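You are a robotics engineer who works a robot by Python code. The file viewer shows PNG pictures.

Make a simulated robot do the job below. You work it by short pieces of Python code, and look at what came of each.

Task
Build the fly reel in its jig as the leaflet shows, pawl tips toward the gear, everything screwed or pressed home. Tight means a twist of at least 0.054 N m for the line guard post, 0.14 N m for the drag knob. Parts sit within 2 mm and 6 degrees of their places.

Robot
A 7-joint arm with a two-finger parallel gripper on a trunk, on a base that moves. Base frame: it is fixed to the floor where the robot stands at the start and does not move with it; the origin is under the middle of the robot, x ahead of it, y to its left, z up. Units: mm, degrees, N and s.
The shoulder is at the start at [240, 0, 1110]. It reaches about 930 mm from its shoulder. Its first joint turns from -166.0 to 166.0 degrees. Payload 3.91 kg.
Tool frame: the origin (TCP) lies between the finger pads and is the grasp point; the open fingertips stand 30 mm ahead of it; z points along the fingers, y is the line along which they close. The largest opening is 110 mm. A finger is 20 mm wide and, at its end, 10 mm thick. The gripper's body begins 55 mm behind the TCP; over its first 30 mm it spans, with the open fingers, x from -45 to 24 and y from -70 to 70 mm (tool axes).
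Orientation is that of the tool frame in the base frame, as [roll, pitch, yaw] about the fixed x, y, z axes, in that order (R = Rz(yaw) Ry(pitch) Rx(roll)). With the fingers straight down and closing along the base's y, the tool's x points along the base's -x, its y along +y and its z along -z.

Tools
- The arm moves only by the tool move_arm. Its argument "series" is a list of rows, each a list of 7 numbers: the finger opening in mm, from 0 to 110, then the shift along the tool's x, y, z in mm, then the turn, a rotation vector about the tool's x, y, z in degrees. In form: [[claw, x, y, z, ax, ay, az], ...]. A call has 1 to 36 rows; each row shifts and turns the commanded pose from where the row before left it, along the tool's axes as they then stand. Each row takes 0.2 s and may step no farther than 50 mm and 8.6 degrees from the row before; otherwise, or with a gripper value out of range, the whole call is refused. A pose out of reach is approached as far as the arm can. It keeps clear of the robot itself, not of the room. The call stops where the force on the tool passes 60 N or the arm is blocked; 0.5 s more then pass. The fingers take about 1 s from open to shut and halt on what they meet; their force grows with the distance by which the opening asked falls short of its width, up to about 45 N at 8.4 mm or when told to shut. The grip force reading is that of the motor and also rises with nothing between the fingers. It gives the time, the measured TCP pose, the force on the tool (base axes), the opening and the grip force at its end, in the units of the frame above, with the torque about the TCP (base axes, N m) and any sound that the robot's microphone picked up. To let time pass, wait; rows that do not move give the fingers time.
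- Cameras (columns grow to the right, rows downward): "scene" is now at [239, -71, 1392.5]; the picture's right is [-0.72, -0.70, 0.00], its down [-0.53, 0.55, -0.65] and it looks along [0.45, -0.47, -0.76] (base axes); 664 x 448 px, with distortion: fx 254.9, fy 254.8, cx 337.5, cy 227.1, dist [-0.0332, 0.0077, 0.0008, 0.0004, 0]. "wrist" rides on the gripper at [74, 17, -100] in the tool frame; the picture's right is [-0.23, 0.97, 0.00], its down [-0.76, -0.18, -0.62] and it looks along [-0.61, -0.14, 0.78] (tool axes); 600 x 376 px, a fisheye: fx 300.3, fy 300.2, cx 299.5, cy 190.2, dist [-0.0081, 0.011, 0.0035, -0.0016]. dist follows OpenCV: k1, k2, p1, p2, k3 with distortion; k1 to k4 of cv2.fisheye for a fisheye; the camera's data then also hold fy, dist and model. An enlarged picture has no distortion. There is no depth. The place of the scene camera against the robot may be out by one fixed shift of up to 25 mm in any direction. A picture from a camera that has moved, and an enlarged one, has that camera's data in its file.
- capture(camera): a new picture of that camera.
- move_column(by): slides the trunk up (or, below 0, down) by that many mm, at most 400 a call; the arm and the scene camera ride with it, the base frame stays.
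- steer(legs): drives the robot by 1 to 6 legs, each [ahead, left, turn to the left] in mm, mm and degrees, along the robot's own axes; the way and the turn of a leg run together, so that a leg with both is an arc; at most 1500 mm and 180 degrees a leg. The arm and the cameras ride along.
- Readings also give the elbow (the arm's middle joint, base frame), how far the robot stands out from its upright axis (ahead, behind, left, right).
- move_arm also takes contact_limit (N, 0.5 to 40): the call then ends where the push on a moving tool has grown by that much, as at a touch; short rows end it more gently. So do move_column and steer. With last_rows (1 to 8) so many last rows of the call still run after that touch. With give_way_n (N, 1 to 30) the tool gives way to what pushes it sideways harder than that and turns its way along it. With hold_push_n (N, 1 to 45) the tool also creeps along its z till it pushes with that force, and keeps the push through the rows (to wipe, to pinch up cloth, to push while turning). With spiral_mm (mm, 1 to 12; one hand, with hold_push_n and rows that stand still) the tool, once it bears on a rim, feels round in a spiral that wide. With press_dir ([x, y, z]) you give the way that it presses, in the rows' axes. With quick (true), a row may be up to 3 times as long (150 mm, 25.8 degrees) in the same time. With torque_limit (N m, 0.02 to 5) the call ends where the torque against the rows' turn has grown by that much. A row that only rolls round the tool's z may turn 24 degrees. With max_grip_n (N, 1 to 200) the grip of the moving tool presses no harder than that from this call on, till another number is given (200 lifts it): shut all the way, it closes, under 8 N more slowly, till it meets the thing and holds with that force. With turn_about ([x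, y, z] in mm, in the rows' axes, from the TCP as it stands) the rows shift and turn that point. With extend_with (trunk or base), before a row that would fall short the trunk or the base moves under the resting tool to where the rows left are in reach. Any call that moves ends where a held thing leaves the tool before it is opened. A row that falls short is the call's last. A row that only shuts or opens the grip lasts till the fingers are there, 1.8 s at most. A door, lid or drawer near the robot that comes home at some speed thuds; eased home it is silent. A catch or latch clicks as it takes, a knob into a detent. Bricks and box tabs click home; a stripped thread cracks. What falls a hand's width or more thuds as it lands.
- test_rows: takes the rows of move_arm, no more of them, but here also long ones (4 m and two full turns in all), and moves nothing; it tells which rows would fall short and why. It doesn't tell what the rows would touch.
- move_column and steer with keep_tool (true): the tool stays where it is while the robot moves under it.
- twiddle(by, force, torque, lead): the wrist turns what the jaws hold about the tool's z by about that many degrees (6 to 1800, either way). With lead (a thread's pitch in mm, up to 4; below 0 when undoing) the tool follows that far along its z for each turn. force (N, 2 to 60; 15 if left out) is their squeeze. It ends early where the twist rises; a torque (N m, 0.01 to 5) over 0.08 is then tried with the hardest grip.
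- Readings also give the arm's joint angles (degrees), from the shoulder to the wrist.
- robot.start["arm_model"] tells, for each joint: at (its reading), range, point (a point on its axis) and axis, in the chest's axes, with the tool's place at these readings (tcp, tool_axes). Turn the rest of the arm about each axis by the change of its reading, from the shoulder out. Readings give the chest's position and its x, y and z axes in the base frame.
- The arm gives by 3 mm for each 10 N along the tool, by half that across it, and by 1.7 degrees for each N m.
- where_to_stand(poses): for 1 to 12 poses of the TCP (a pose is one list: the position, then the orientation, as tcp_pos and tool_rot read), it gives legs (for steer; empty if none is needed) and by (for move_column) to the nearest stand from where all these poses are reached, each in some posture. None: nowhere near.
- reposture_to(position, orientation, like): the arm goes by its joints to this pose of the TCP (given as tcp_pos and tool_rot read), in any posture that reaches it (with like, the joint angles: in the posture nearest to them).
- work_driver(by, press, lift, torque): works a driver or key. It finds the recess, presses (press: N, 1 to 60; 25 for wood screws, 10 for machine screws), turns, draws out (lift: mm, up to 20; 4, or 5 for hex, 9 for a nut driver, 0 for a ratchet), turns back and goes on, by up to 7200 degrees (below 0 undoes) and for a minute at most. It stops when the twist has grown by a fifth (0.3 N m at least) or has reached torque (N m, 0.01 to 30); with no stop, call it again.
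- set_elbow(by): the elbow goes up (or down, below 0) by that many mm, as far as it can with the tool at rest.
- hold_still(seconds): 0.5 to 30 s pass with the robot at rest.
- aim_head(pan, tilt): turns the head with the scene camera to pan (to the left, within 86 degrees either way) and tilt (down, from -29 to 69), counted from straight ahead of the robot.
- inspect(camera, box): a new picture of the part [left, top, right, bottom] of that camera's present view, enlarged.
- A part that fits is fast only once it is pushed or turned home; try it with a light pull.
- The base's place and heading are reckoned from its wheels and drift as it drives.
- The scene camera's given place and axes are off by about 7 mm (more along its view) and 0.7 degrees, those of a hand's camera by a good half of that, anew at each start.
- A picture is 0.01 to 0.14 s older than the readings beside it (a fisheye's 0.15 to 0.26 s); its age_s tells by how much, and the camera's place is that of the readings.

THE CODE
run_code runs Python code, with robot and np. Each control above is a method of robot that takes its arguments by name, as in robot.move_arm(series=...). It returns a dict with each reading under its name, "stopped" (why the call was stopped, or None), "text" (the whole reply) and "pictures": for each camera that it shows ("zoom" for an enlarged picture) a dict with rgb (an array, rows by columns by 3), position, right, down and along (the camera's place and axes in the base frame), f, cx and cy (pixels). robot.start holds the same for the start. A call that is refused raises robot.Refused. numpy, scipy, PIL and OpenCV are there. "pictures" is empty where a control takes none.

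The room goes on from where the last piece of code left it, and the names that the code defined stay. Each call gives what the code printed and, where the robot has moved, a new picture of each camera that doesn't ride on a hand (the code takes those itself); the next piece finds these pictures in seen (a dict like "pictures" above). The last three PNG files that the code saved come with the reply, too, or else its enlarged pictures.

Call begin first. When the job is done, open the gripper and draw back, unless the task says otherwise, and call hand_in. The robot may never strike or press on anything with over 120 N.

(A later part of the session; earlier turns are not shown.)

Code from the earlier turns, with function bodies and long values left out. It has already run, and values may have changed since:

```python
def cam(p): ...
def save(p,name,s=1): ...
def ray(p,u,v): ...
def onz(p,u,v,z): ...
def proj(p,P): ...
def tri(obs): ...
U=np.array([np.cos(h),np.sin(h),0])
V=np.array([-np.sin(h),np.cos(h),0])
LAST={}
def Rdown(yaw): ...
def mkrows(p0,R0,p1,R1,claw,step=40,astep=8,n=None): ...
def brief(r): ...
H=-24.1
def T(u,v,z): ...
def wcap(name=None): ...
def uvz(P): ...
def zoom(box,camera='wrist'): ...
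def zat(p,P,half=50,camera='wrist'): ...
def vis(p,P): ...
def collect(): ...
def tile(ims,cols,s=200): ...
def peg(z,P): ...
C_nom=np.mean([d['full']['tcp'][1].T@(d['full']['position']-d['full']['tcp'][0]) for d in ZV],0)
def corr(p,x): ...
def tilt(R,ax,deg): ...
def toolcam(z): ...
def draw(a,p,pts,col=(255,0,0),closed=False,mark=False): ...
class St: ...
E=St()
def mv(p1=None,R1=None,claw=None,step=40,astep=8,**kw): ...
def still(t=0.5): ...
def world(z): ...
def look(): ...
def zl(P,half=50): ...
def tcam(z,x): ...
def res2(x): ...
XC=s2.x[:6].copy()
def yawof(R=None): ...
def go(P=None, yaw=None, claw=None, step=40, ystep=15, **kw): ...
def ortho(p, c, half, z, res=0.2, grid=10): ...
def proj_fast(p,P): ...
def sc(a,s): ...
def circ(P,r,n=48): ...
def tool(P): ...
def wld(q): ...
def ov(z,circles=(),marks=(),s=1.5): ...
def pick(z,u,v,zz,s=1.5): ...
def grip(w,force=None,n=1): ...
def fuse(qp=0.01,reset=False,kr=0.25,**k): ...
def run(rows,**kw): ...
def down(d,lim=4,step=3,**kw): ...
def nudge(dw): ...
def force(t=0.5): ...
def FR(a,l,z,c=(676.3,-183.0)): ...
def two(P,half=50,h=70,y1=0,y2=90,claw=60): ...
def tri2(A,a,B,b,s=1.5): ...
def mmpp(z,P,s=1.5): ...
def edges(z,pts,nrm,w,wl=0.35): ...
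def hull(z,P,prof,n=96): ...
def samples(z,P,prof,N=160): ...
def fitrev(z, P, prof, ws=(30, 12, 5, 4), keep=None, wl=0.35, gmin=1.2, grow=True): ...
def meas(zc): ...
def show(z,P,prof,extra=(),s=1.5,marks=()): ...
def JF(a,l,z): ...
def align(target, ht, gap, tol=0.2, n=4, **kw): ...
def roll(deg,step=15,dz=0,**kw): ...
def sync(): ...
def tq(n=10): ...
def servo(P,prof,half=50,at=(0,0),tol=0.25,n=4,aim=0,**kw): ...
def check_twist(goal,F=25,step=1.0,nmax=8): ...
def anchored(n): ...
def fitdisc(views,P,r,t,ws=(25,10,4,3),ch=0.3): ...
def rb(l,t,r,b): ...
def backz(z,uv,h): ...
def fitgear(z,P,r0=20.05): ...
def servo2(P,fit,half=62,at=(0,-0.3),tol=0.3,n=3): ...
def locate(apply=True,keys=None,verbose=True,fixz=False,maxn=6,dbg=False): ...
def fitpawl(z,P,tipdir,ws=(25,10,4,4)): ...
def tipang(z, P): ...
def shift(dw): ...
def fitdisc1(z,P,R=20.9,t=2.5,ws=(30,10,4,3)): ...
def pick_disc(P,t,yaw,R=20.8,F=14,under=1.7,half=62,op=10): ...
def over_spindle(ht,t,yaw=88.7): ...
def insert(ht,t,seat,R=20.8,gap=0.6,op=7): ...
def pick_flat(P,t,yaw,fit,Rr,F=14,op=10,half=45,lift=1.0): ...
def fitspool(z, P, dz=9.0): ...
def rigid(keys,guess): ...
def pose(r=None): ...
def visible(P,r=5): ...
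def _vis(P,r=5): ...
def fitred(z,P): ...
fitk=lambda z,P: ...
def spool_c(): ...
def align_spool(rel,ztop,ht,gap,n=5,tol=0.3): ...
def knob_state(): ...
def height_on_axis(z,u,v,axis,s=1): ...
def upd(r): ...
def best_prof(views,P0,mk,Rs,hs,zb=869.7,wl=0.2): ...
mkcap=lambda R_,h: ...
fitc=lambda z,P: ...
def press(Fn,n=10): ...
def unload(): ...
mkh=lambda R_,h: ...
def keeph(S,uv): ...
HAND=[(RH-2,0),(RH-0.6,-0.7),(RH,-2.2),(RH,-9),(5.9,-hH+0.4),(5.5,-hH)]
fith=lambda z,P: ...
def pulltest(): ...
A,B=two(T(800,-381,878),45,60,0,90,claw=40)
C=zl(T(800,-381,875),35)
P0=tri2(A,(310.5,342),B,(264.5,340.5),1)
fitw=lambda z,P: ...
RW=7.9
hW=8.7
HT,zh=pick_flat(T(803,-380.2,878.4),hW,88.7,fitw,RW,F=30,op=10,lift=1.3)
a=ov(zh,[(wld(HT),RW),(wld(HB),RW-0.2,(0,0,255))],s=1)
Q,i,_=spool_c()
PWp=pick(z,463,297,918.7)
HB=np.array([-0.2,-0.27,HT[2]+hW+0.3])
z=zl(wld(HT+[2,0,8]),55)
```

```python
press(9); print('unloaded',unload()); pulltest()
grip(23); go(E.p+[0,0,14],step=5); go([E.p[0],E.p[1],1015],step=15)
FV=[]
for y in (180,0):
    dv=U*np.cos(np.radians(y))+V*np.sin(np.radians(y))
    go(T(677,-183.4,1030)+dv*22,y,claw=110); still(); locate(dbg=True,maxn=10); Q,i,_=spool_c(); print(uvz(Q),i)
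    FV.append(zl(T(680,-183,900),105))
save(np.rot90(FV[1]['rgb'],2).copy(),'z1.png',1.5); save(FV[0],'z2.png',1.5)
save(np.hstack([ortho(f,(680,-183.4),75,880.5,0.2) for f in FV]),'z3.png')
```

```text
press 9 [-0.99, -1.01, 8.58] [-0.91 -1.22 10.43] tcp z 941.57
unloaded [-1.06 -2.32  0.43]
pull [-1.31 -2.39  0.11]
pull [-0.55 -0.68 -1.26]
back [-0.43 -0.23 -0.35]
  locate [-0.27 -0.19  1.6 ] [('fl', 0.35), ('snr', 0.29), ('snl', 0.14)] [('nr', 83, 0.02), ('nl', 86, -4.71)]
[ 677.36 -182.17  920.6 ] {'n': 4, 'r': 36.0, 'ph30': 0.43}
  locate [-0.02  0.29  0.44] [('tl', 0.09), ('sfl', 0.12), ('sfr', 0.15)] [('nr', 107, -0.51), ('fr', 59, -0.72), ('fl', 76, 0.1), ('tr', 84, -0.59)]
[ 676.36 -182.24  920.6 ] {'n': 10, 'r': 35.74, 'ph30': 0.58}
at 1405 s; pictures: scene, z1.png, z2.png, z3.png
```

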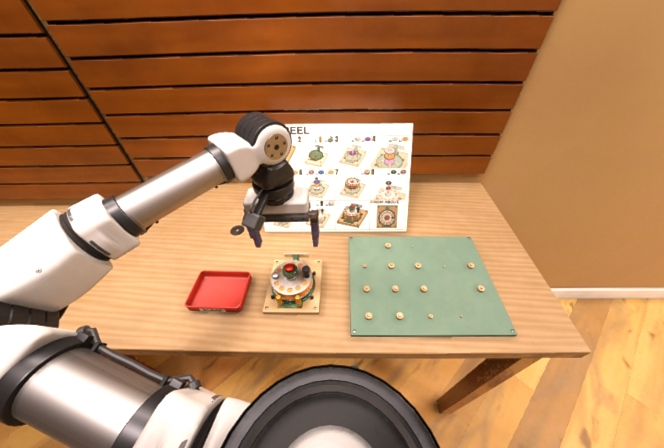

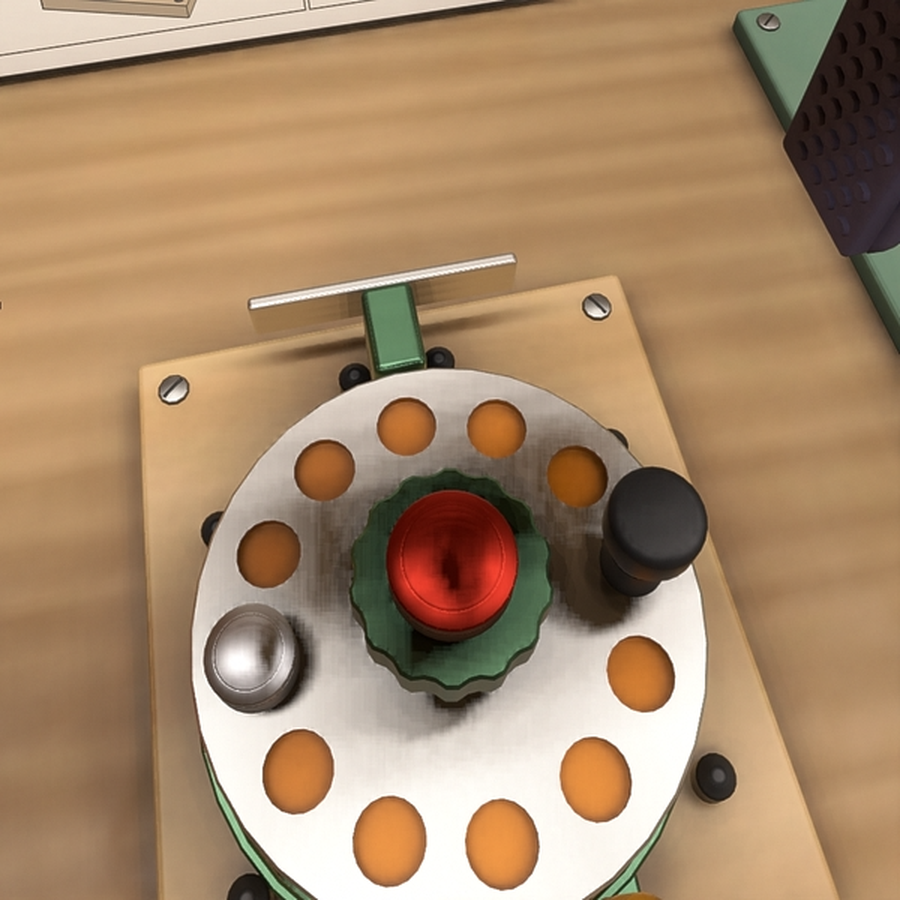

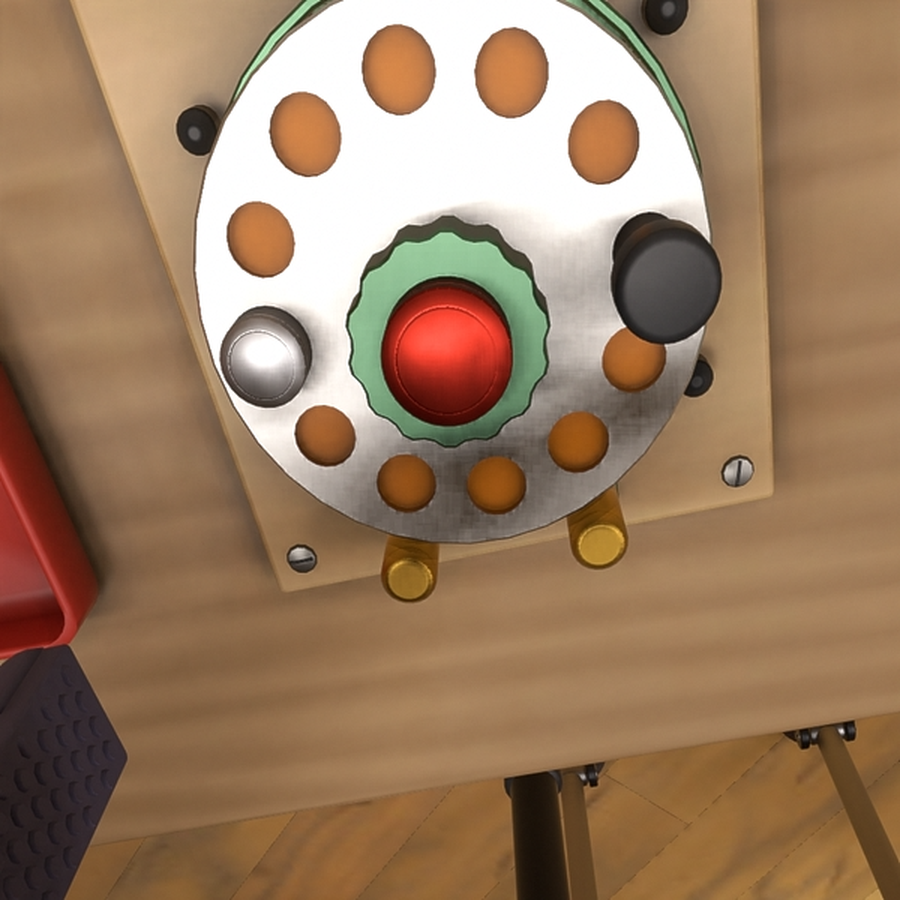

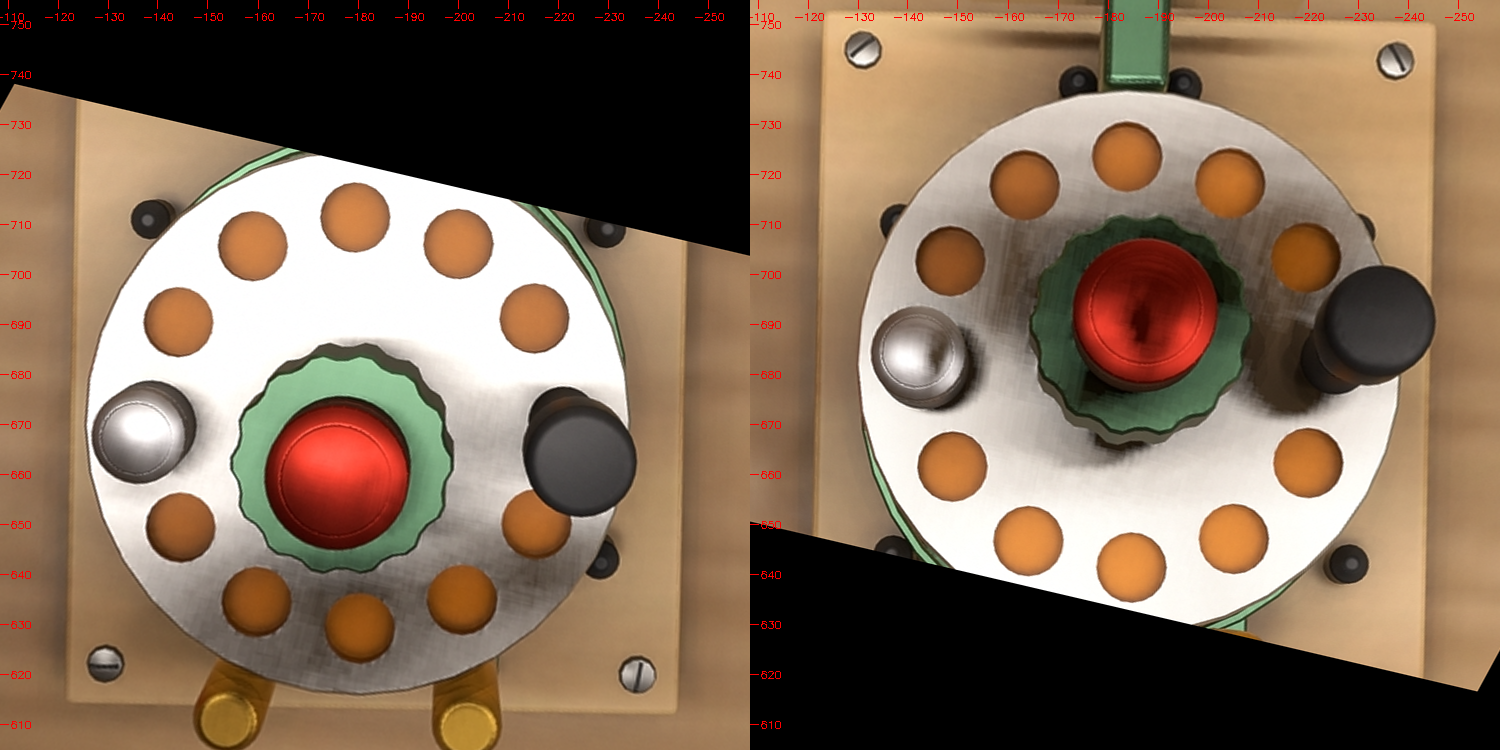

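```python
def survey():
    out=[]
    for y,off in ((0,-25),(90,-20),(180,-20),(270,-20)):
        dv=U*np.cos(np.radians(y))+V*np.sin(np.radians(y))
        go(T(677,-183.4,1010)+dv*off,y,claw=110); still(); locate(maxn=10,verbose=False); Q,i,_=spool_c()
        ps=[]
        for l in(-20.9,20.9):
            P=FR(-52.4,l,913.5,c=(676.7,-182.5))
            if y==180 or not visible(P): ps.append(None); continue
            zz=zl(P,35); q,inf=fitrev(zz,P,[(4.2,0),(5.2,-0.55),(6,-2),(6,-2.1)],ws=(25,10,4),grow=False,wl=0.5,keep=lambda S,uv:(S@((P-zz['position'])*[1,1,0]))>-0.3*6*np.linalg.norm((P-zz['position'])[:2])); ps.append((uvz(q)[:2],inf['inl']))
        print(y,uvz(Q)[:2],i,ps); out.append(zl(T(680,-183,905),105))
    return out
SV=survey()
save(tile([np.rot90(s['rgb'],2).copy() for s in SV],2,600),'t.png')
print('nominal posts',uvz(JF(-52.4,-20.9,0)),uvz(JF(-52.4,20.9,0)))
```

```text
0 [ 676.6  -182.37] {'n': 10, 'r': 35.94, 'ph30': 0.53} [(array([ 624.26, -200.95]), 42), (array([ 625.11, -159.66]), 76)]
90 [ 676.72 -182.38] {'n': 8, 'r': 35.69, 'ph30': 0.6} [(array([ 624.43, -202.5 ]), 50), (array([ 625.38, -160.77]), 43)]
180 [ 676.86 -182.18] {'n': 9, 'r': 35.82, 'ph30': 0.37} [None, None]
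270 [ 676.77 -182.07] {'n': 9, 'r': 35.77, 'ph30': 0.62} [(array([ 624.43, -200.73]), 47), (array([ 625.91, -158.88]), 32)]
nominal posts [ 623.86 -203.33    0.  ] [ 624.66 -161.54    0.  ]
at 1416 s; pictures: scene, t.png
```

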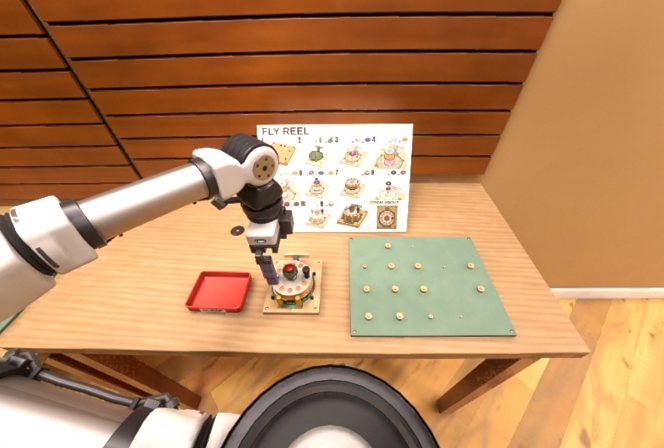

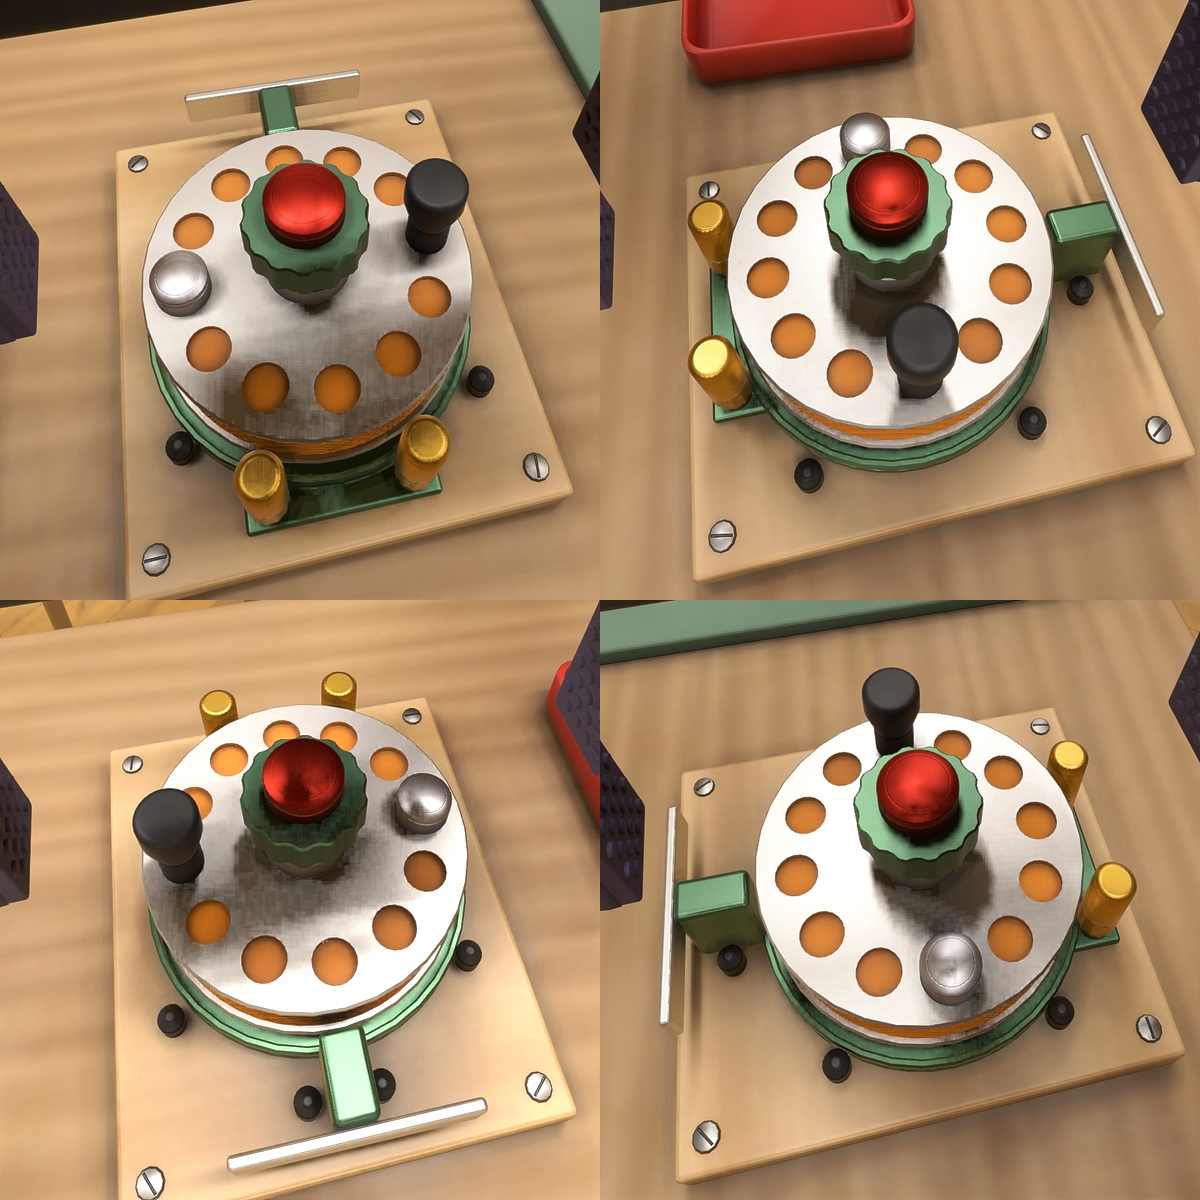

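```python
PH=T(677.06,-218.15,943.6)
go([PH[0],PH[1],1010],88.7,claw=28); go([PH[0],PH[1],980],88.7,step=10); still(); locate()
go([PH[0],PH[1],958],88.7,step=6,contact_limit=3); still(); locate()
PH,z=servo2(PH,fith,half=55,n=3,tol=0.4,at=(0,-0.2)); save(show(z,PH,HAND),'z1.png')
grip(21); grip(0,15); print(LAST['gripper_width'],force())
def state():
    still(); locate(verbose=False); z=zl(T(677,-195,911.7),150); Q,i=fitspool(z,T(676.7,-183,920.6)); print('  tcp',uvz(E.p),'spool',uvz(Q)[:2],i,force()); return Q,i
Q,i=state(); print('nominal handle',uvz(JF(0,-35.9,0)))
```

```text
locate [-0.12 -0.58 -0.19] [('nr', 0.22), ('fr', 0.14), ('tr', 0.16), ('snr', 0.28), ('sfr', 0.16)] 
  locate [0.4  1.07 0.47] [('nr', 0.19), ('fr', 0.27), ('snr', 0.15)] 
  servo [-0.86 -0.6  13.9 ] {'inl': 99, 'n': 116, 'grow': np.float64(0.0)}
  servo [ 0.46 -0.65 13.88] {'inl': 103, 'n': 117, 'grow': np.float64(0.0)}
  servo [ 0.5   0.41 13.85] {'inl': 111, 'n': 117, 'grow': np.float64(0.0)}
15.5 [ 0.26 -0.09 -0.15]
  tcp [ 677.5  -217.73  957.3 ] spool [ 677.11 -182.13] {'n': 3, 'r': 36.0, 'ph30': 1.35} [-0.23  0.41  0.01]
nominal handle [ 675.96 -219.33    0.  ]
at 1431 s; pictures: scene, z1.png
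```

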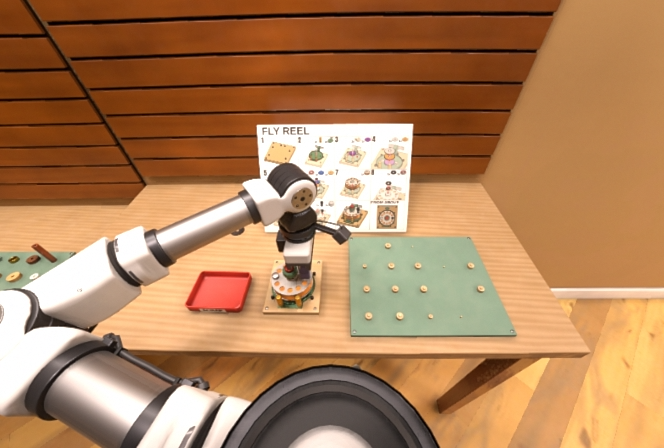

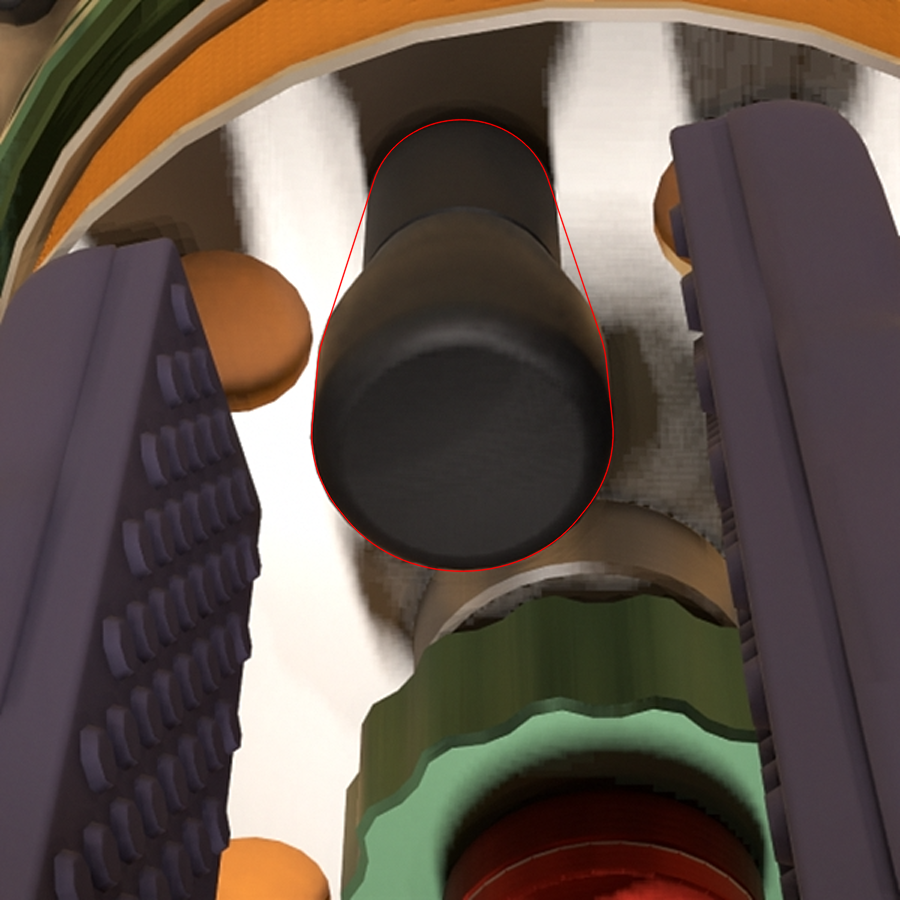

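```python
hh=np.array([0.5,-0.2,13.85]); goal=JF(0,-35.9,0)
for k in range(5):
    e=(goal-wld(hh))*[1,1,0]; print('e',uvz(e)[:2])
    if np.linalg.norm(e)<0.35: break
    if np.linalg.norm(e)<0.6: e*=0.6/np.linalg.norm(e)
    e*=min(1,1.2/np.linalg.norm(e))
    nudge(e); Q,i=state()
    if np.linalg.norm(LAST['mean force'])>6: break
grip(26); go(E.p+[0,0,22],step=6); go([E.p[0],E.p[1],1010],step=15)
SV=survey()
```

```text
e [-1.74 -1.11]
  tcp [ 676.74 -218.32  957.26] spool [ 676.67 -182.72] {'n': 3, 'r': 36.0, 'ph30': 0.77} [ 0.87  0.77 -0.16]
e [-0.97 -0.52]
  tcp [ 675.94 -218.3   957.26] spool [ 676.56 -183.08] {'n': 2, 'r': 36.0, 'ph30': 29.21} [ 0.29 -0.2  -0.15]
e [-0.17 -0.54]
  tcp [ 675.41 -219.07  957.18] spool [ 676.29 -183.73] {'n': 2, 'r': 36.0, 'ph30': 28.94} [ 0.49  1.5  -0.11]
e [0.36 0.24]
  tcp [ 675.43 -219.17  957.16] spool [ 676.29 -183.88] {'n': 2, 'r': 36.0, 'ph30': 28.94} [0.46 1.31 0.42]
e [0.34 0.33]
  tcp [ 676.31 -219.31  957.89] spool [ 676.85 -183.48] {'n': 2, 'r': 36.0, 'ph30': 29.26} [-0.43  0.66 -1.2 ]
0 [ 676.61 -183.32] {'n': 9, 'r': 35.95, 'ph30': 29.33} [(array([ 623.69, -203.15]), 72), (array([ 624.82, -161.3 ]), 75)]
90 [ 676.58 -183.38] {'n': 9, 'r': 35.7, 'ph30': 29.52} [(array([ 624.33, -204.38]), 44), (array([ 624.96, -162.73]), 46)]
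180 [ 676.69 -183.21] {'n': 8, 'r': 35.77, 'ph30': 29.3} [None, None]
270 [ 676.59 -182.92] {'n': 8, 'r': 35.77, 'ph30': 29.31} [(array([ 624.2 , -202.14]), 45), (array([ 625.37, -160.33]), 39)]
at 1455 s; pictures: scene, 2831_zoom.png, 2832_zoom.png, 2833_zoom.png
```

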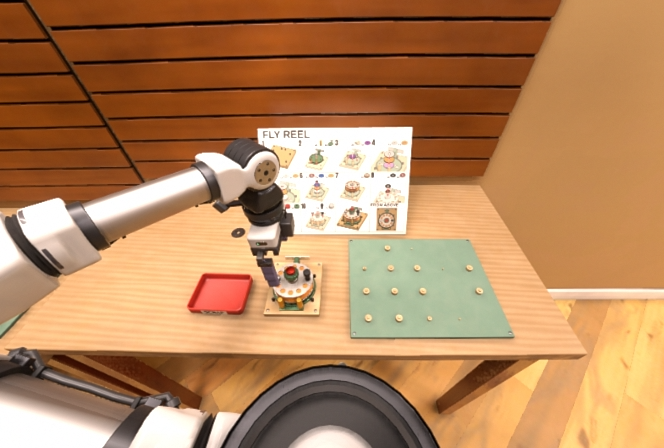

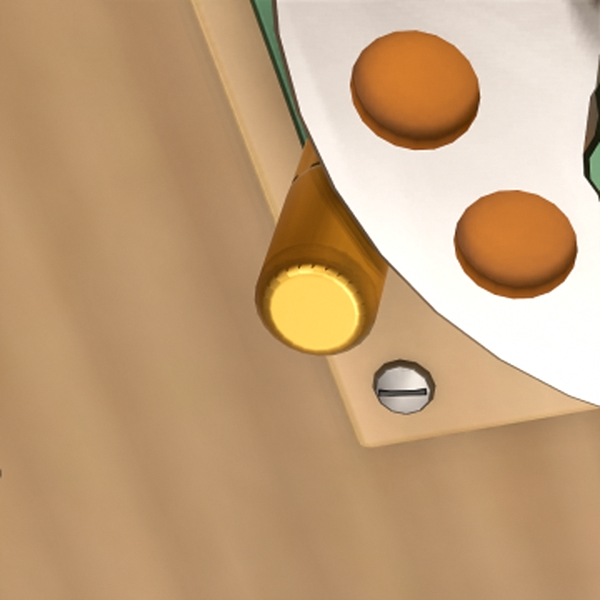

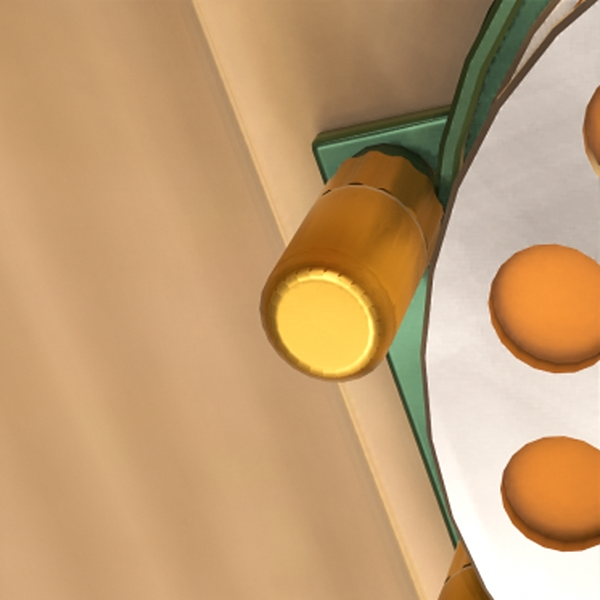

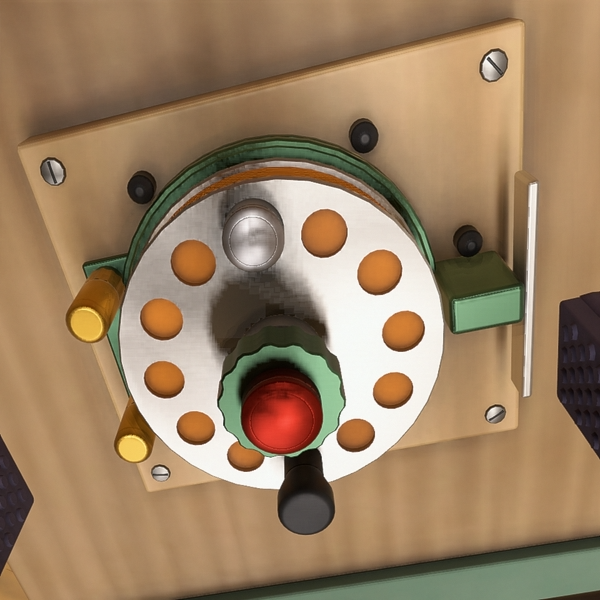

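```python
go(T(677,-250,1060),45,claw=70)
r=upd(robot.steer(legs=[[-200,0,0]])); brief(r); fuse(reset=True,kr=1); print(uvz(E.p))
def side_pose(target,yaw,dist,zc,pitch=22):
    dv=U*np.cos(np.radians(yaw))+V*np.sin(np.radians(yaw)); R=tilt(Rdown(H+yaw),[0,1,0],-(90-pitch))
    C=np.array(target)-dv*dist; C[2]=zc
    return C-R@(C_nom+XC[:3]),R
P1_,R1_=side_pose(T(676.2,-205,0),45,260,910); print(uvz(P1_),uvz(R1_[:,2]),uvz(R1_[:,0]))
rows=mkrows(E.p,E.R,P1_+[0,0,110],R1_,70)+mkrows(P1_+[0,0,110],R1_,P1_,R1_,70)
print(len(rows),robot.test_rows(series=rows)['text'])
```

```text
{'time_s': 1464.1, 'tcp_pos': [329.0, -425.3, 1061.8], 'tool_rot': [180.0, 0.1, -159.5], 'contact_force': [0.7, 0.5, 0.3], 'torque': [0.0, -0.01, 0.01], 'gripper_width': 74.0, 'finger_force': 0.1, 'stopped': None}
[ 477.86 -251.14 1061.8 ]
[ 583.33 -318.53  934.49] [ 0.66  0.66 -0.37] [-0.26 -0.26 -0.93]
12 every row is in reach
at 1464 s; pictures: scene
```

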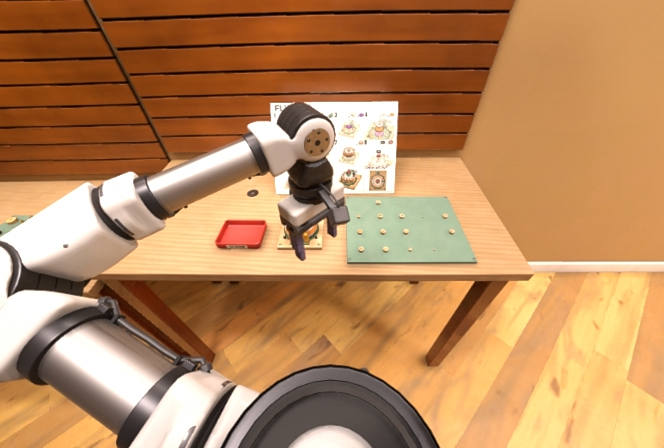

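```python
print(uvz(E.p), E.yaw)
r=robot.capture(camera='wrist')
from PIL import Image
Image.fromarray(r['pictures']['wrist']['rgb']).resize((1200,752)).save('w_end.png')
r=robot.capture(camera='scene')
Image.fromarray(r['pictures']['scene']['rgb']).resize((1328,896)).save('s_end.png')
print(r['text'])
```

```text
[ 477.86 -251.14 1061.8 ] 44.986847156740424
taken
at 1464 s; pictures: w_end.png, s_end.png
```

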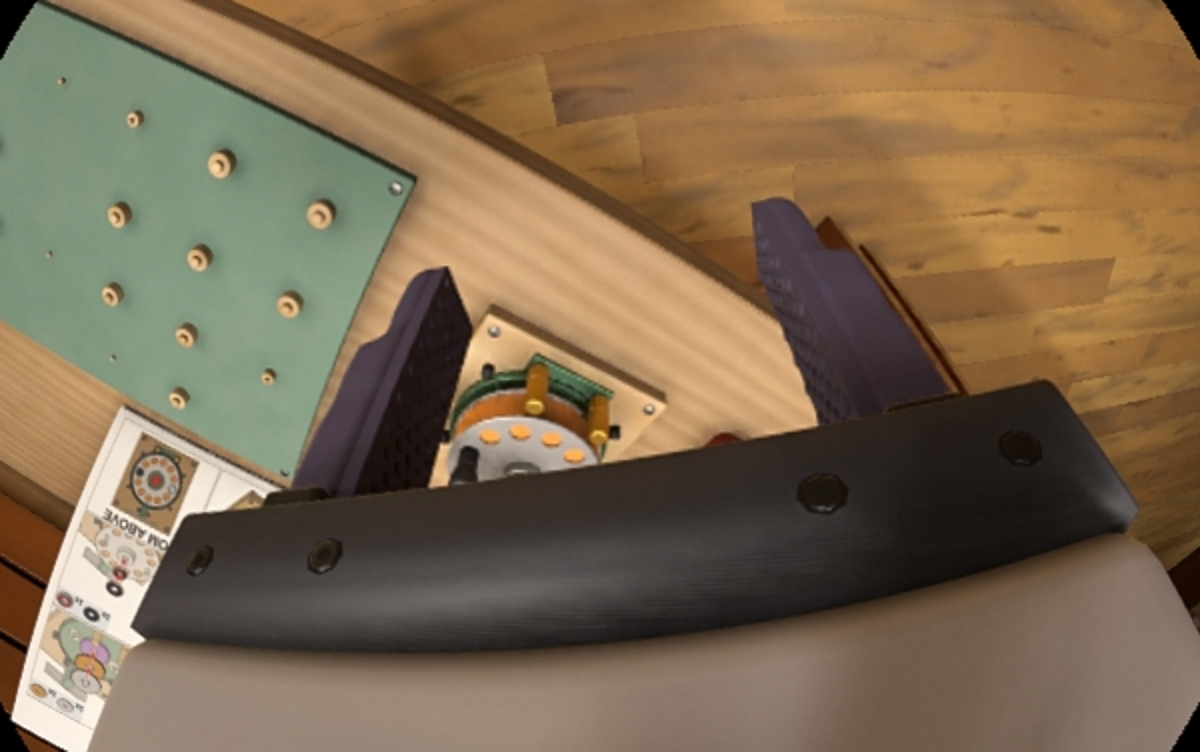

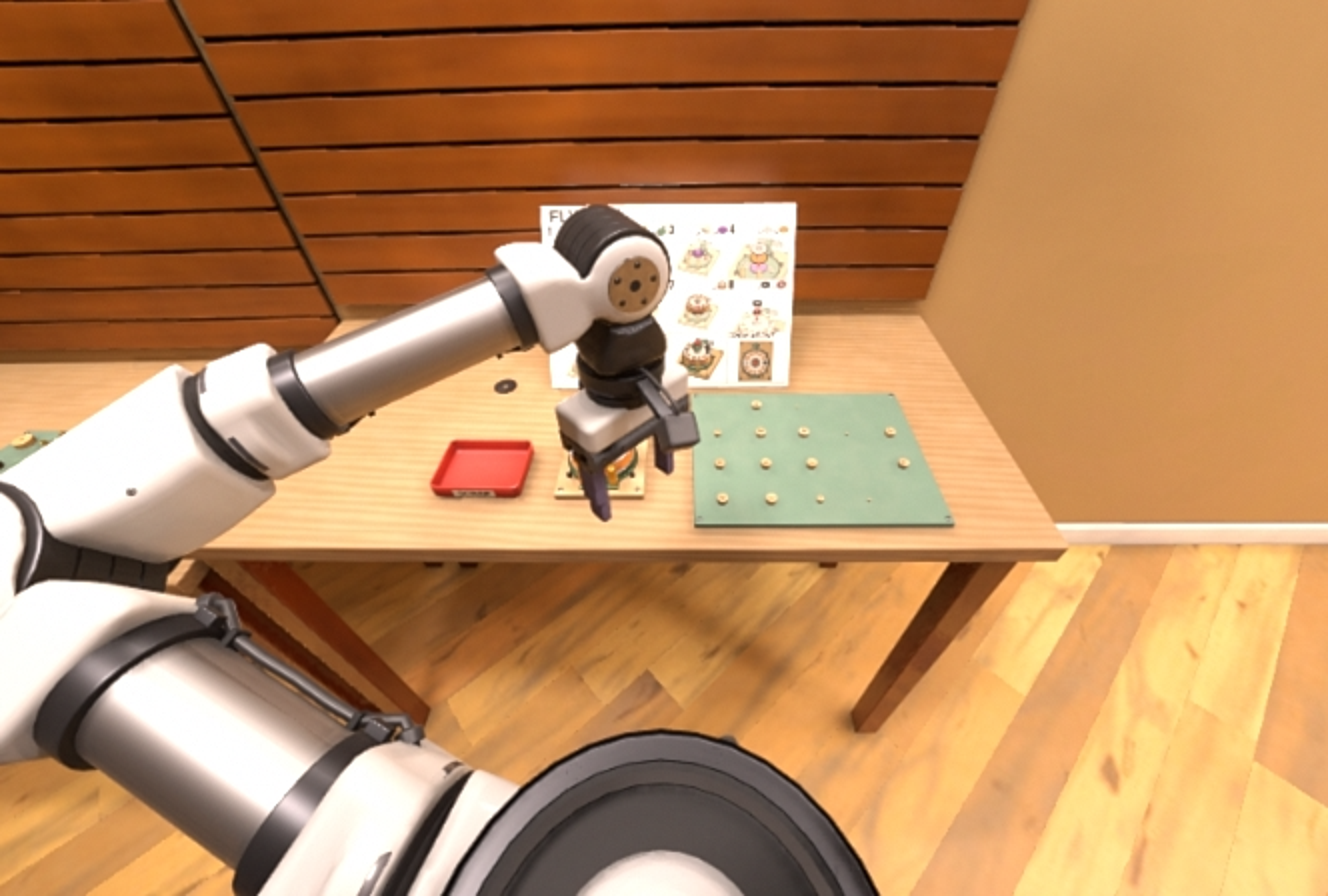

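```python
P1_,R1_=side_pose(T(676.2,-205,0),45,260,910)
print(uvz(P1_))
r=mv(P1_+np.array([0,0,130]),R1_)
print(r['text'])
r=robot.capture(camera='scene'); save(r['pictures']['scene'],'s.png',2)
```

```text
[ 583.33 -318.53  934.49]
time_s: 1466.9
tcp_pos: [399.6, -529.5, 1063.0]
tool_rot: [179.3, 68.0, -160.1]
contact_force: [0.1, 0.2, -1.2]
torque: [-0.02, -0.03, 0.0]
gripper_width: 71.1
finger_force: 0.0
joint angles: [-35.9, 121.8, 101.9, 131.2, 118.7, 111.8, 44.5]
elbow: [308.0, -288.1, 1301.6]
joints allow a turn about the tool's z of: [120.0, -210.0]
trunk travel left (down, up): [-633.0, 50.0]
robot x, y, heading: [-218.4, -212.1, -24.7]
stands out: [749.0, 340.0, 340.0, 340.0]
chest position: [-92.3, -271.9, 1118.4]
chest axes: [[0.9095, -0.4158, 0.0], [0.4158, 0.9095, 0.0], [0.0, 0.0, 1.0]]
head pan, tilt: [-0.1, 45.0]
at 1467 s; pictures: scene, s.png
```

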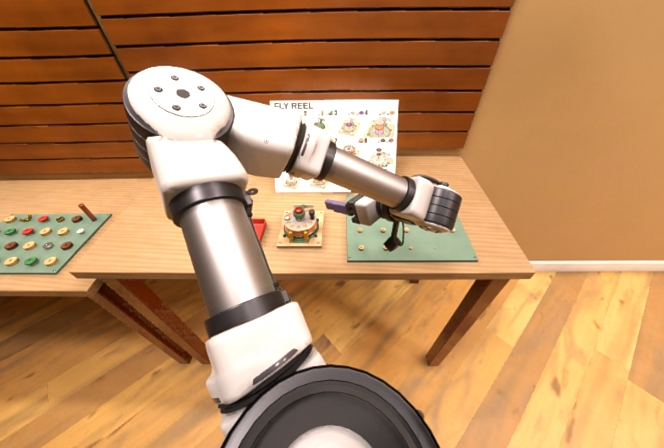

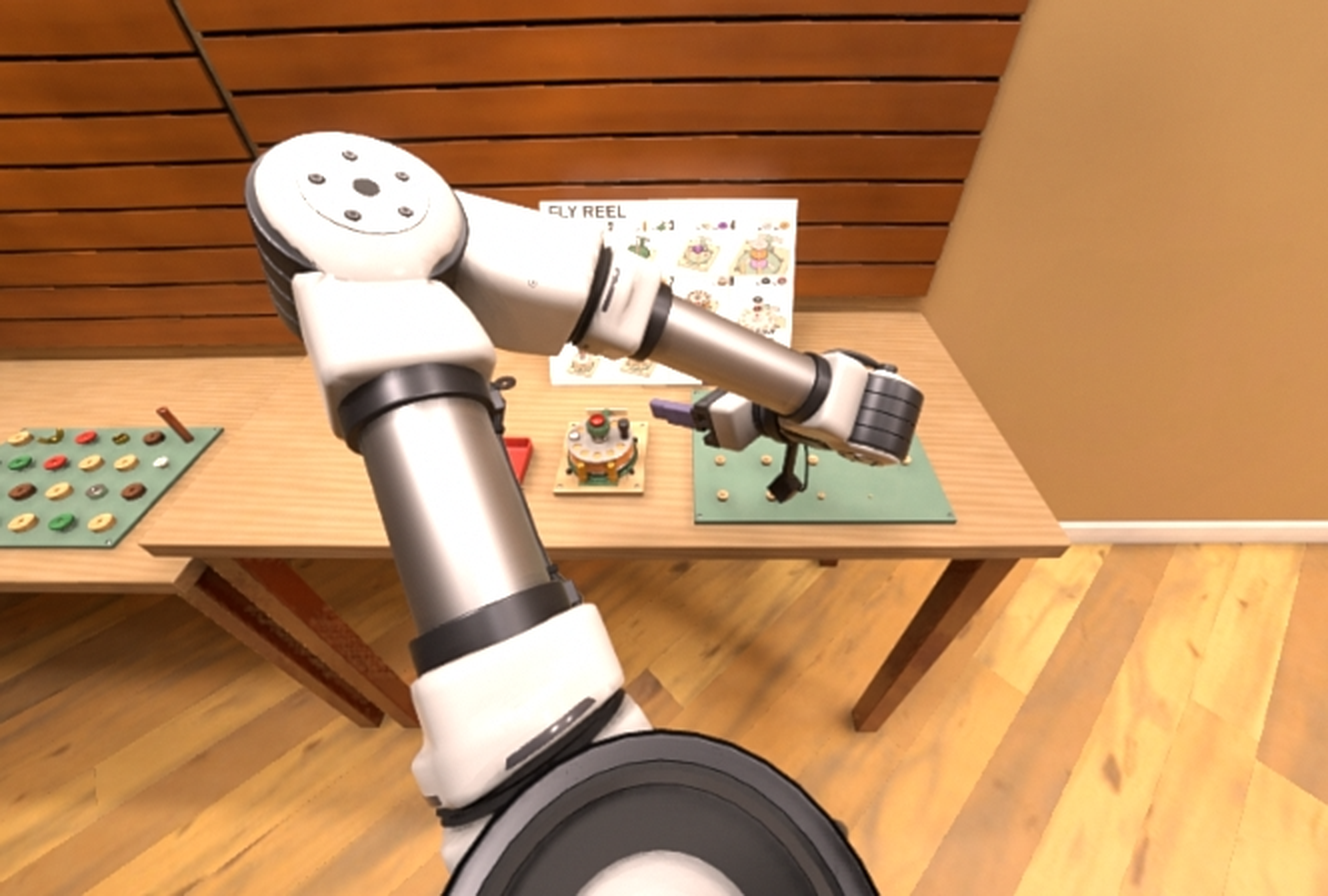

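```python
r=mv(P1_,R1_,contact_limit=5,step=15)
print(r['stopped'], uvz(E.p))
still()
z=zl(T(676.2,-190,905),65); save(z,'z1.png',2)
z=zl(T(676.2,-205,883),30); save(z,'z2.png',2)
```

```text
None [ 583.47 -319.12  933.32]
at 1473 s; pictures: scene, z1.png, z2.png
```

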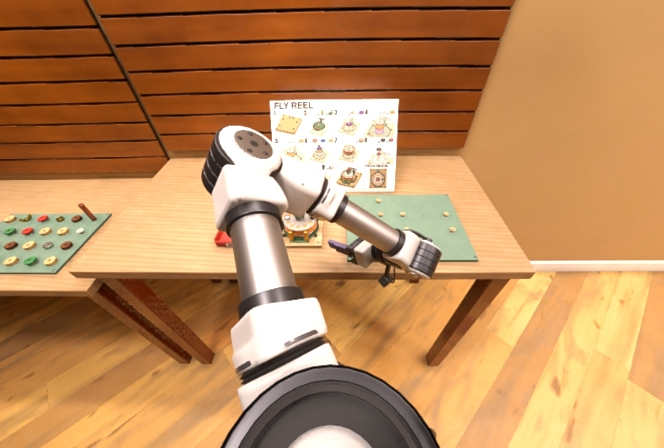

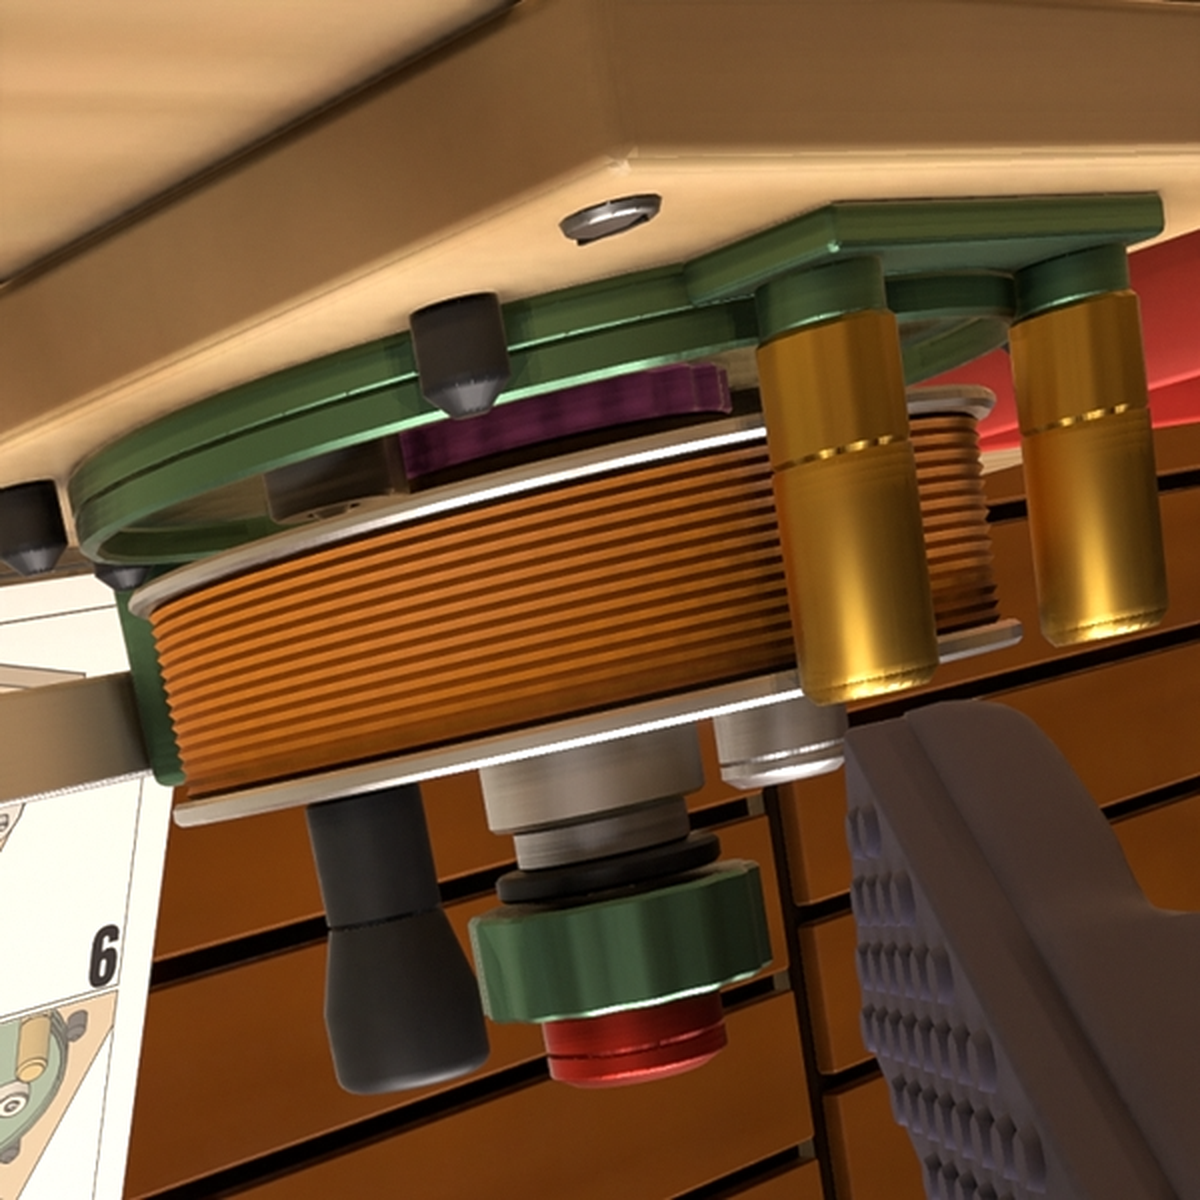

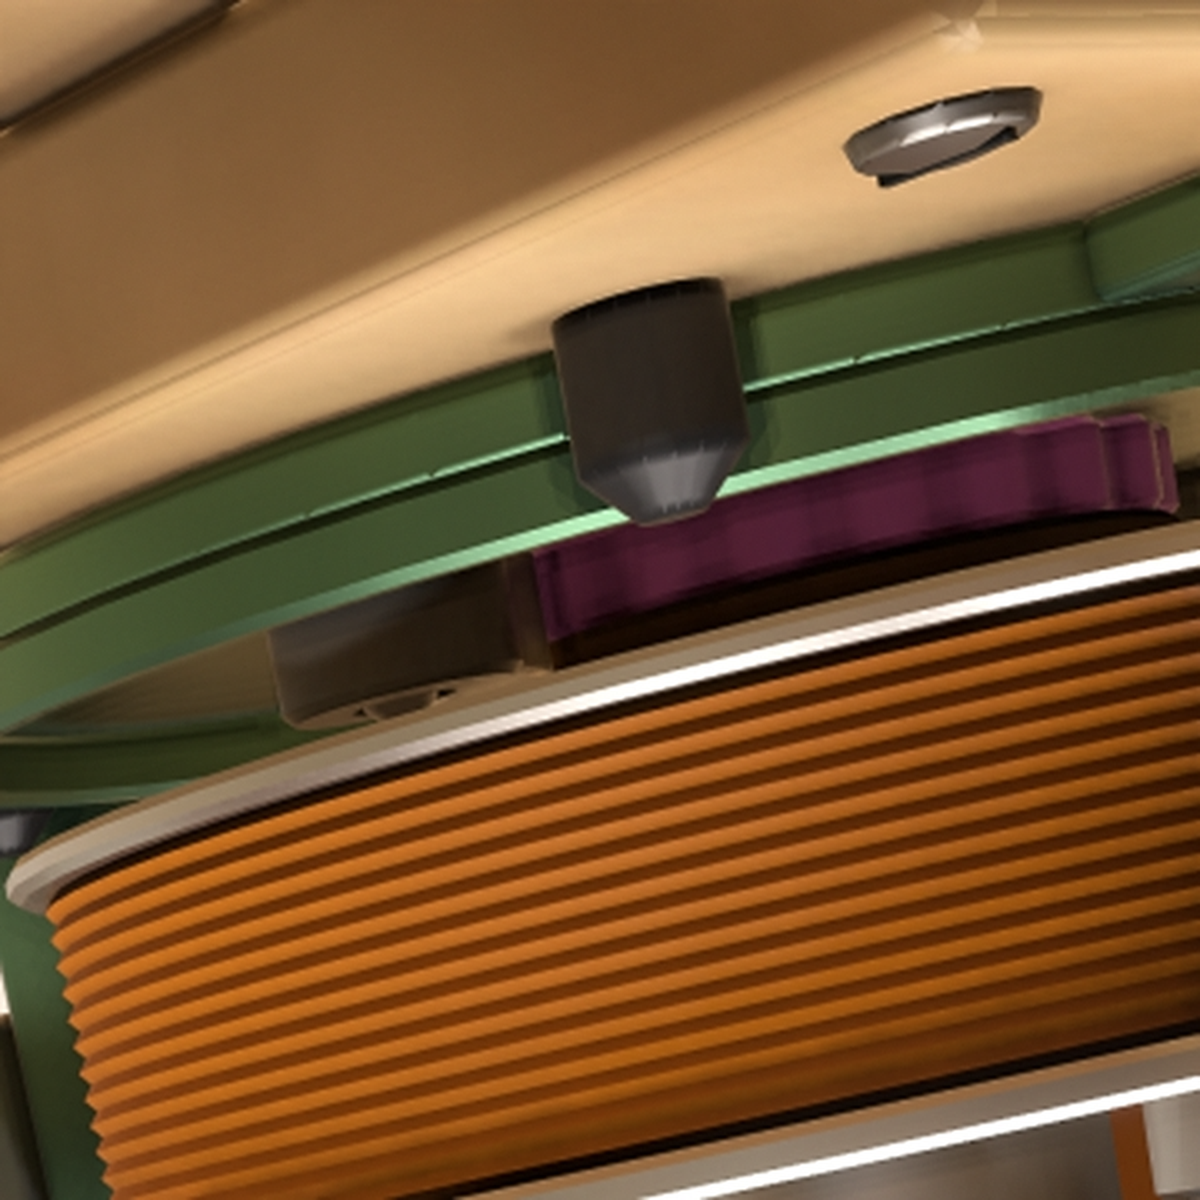

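```python
r=mv(P1_+np.array([0,0,140]),R1_)
r=mv(T(490,-230,1075),Rdown(H+45))
print(uvz(E.p))
r=mv(T(500,-130,1075),Rdown(H-45))
print(r['text'])
P2_,R2_=side_pose(T(677.3,-161.5,0),-45,260,910)
print(uvz(P2_))
rows=mkrows(E.p,E.R,P2_+np.array([0,0,130]),R2_,70,40,8)+mkrows(P2_+np.array([0,0,130]),R2_,P2_,R2_,70,40,8)
print(robot.test_rows(series=rows)['text'])
```

```text
[ 489.88 -230.15 1075.66]
{'time_s': 1479.4, 'tcp_pos': [391.3, -333.2, 1075.0], 'tool_rot': [179.7, 0.0, 119.2], 'contact_force': [-0.2, -0.2, -0.6], 'torque': [0.0, 0.01, -0.01], 'gripper_width': 69.6, 'finger_force': 0.0, 'stopped': None}
    ['out of reach, approached as far as the arm can: row 12 (row 12: joint 6, 7 at its end (1 is at the shoulder); short by 10.0 mm and 7.0 degrees)', "joints allow a turn about the tool's z of: [0.0, -200.0]"]
time_s: 1479.4
tcp_pos: [391.3, -333.2, 1075.0]
tool_rot: [179.7, 0.0, 119.2]
contact_force: [-0.2, -0.2, -0.6]
torque: [0.0, 0.01, -0.01]
gripper_width: 69.6
finger_force: 0.0
joint angles: [-77.1, 90.2, 61.2, 117.8, 75.7, 115.1, 172.4]
elbow: [239.2, -47.3, 1121.1]
out of reach, approached as far as the arm can: row 12 (row 12: joint 6, 7 at its end (1 is at the shoulder); short by 10.0 mm and 7.0 degrees)
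joints allow a turn about the tool's z of: [0.0, -200.0]
trunk travel left (down, up): [-625.0, 57.0]
robot x, y, heading: [-218.5, -212.1, -24.7]
stands out: [659.0, 340.0, 414.0, 340.0]
chest position: [-92.3, -272.0, 1100.5]
chest axes: [[0.9095, -0.4158, -0.0001], [0.4158, 0.9095, -0.0001], [0.0001, 0.0, 1.0]]
head pan, tilt: [-0.1, 45.0]
[563.77 -68.63 934.49]
would fall short: row 1, 2, 3, 4, 5, 6, 7, 8, 9, 10, 11, 12, 13 (row 1: joint 6, 7 at its end (1 is at the shoulder); short by 11.0 mm and 7.0 degrees; another posture of the arm reaches the last pose; with extend_with the robot looks for a place from which the rows are in reach)
at 1479 s; pictures: scene
```

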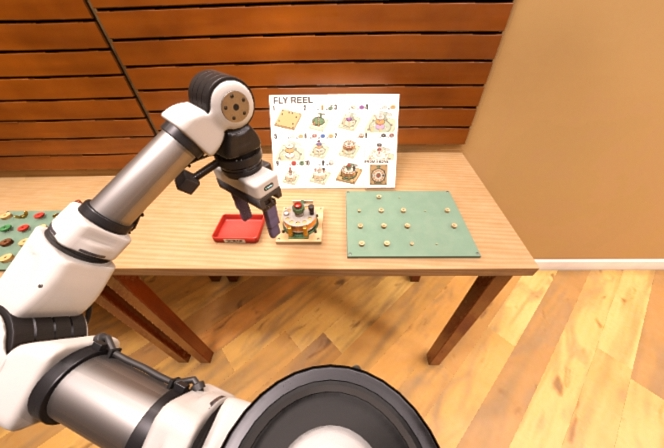

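```python
r=mv(T(490,-230,1075),Rdown(H+30)); print(uvz(E.p), r['text'].split('joint angles')[1][:60])
for yw in (-15,-25,-35):
    P2_,R2_=side_pose(T(677.3,-161.5,0),yw,260,910)
    Pm,Rm=side_pose(T(677.3,-185,0),20,260,1040)
    rows=mkrows(E.p,E.R,Pm,Rm,70,40,8)+mkrows(Pm,Rm,P2_+np.array([0,0,130]),R2_,70,40,8)+mkrows(P2_+np.array([0,0,130]),R2_,P2_,R2_,70,40,8)
    print(yw,uvz(P2_),len(rows),robot.test_rows(series=rows)['text'])
```

```text
[ 490.56 -230.89 1074.56] : [-76.4, 110.2, 71.6, 123.6, 63.0, 93.3, 98.7]
elbow: [229.
-15 [ 532.54 -137.84  934.49] 18 would fall short: row 7, 8, 9, 10, 11, 12, 13, 14, 15, 16, 17, 18 (row 7: joint 4 at its end (1 is at the shoulder); short by 2.0 mm and 4.0 degrees; another posture of the arm reaches the last pose; with extend_with the robot looks for a place from which the rows are in reach)
-25 [ 538.85 -113.06  934.49] 19 would fall short: row 7, 8, 9, 10, 11, 12, 13, 14, 15, 16, 17, 18, 19 (row 7: joint 4 at its end (1 is at the shoulder); short by 2.0 mm and 4.0 degrees; another posture of the arm reaches the last pose; with extend_with the robot looks for a place from which the rows are in reach)
-35 [549.36 -89.75 934.49] 20 would fall short: row 7, 8, 9, 10, 11, 12, 13, 14, 15, 16, 17, 18, 19, 20 (row 7: joint 4 at its end (1 is at the shoulder); short by 2.0 mm and 4.0 degrees; another posture of the arm reaches the last pose; with extend_with the robot looks for a place from which the rows are in reach)
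at 1482 s; pictures: scene
```

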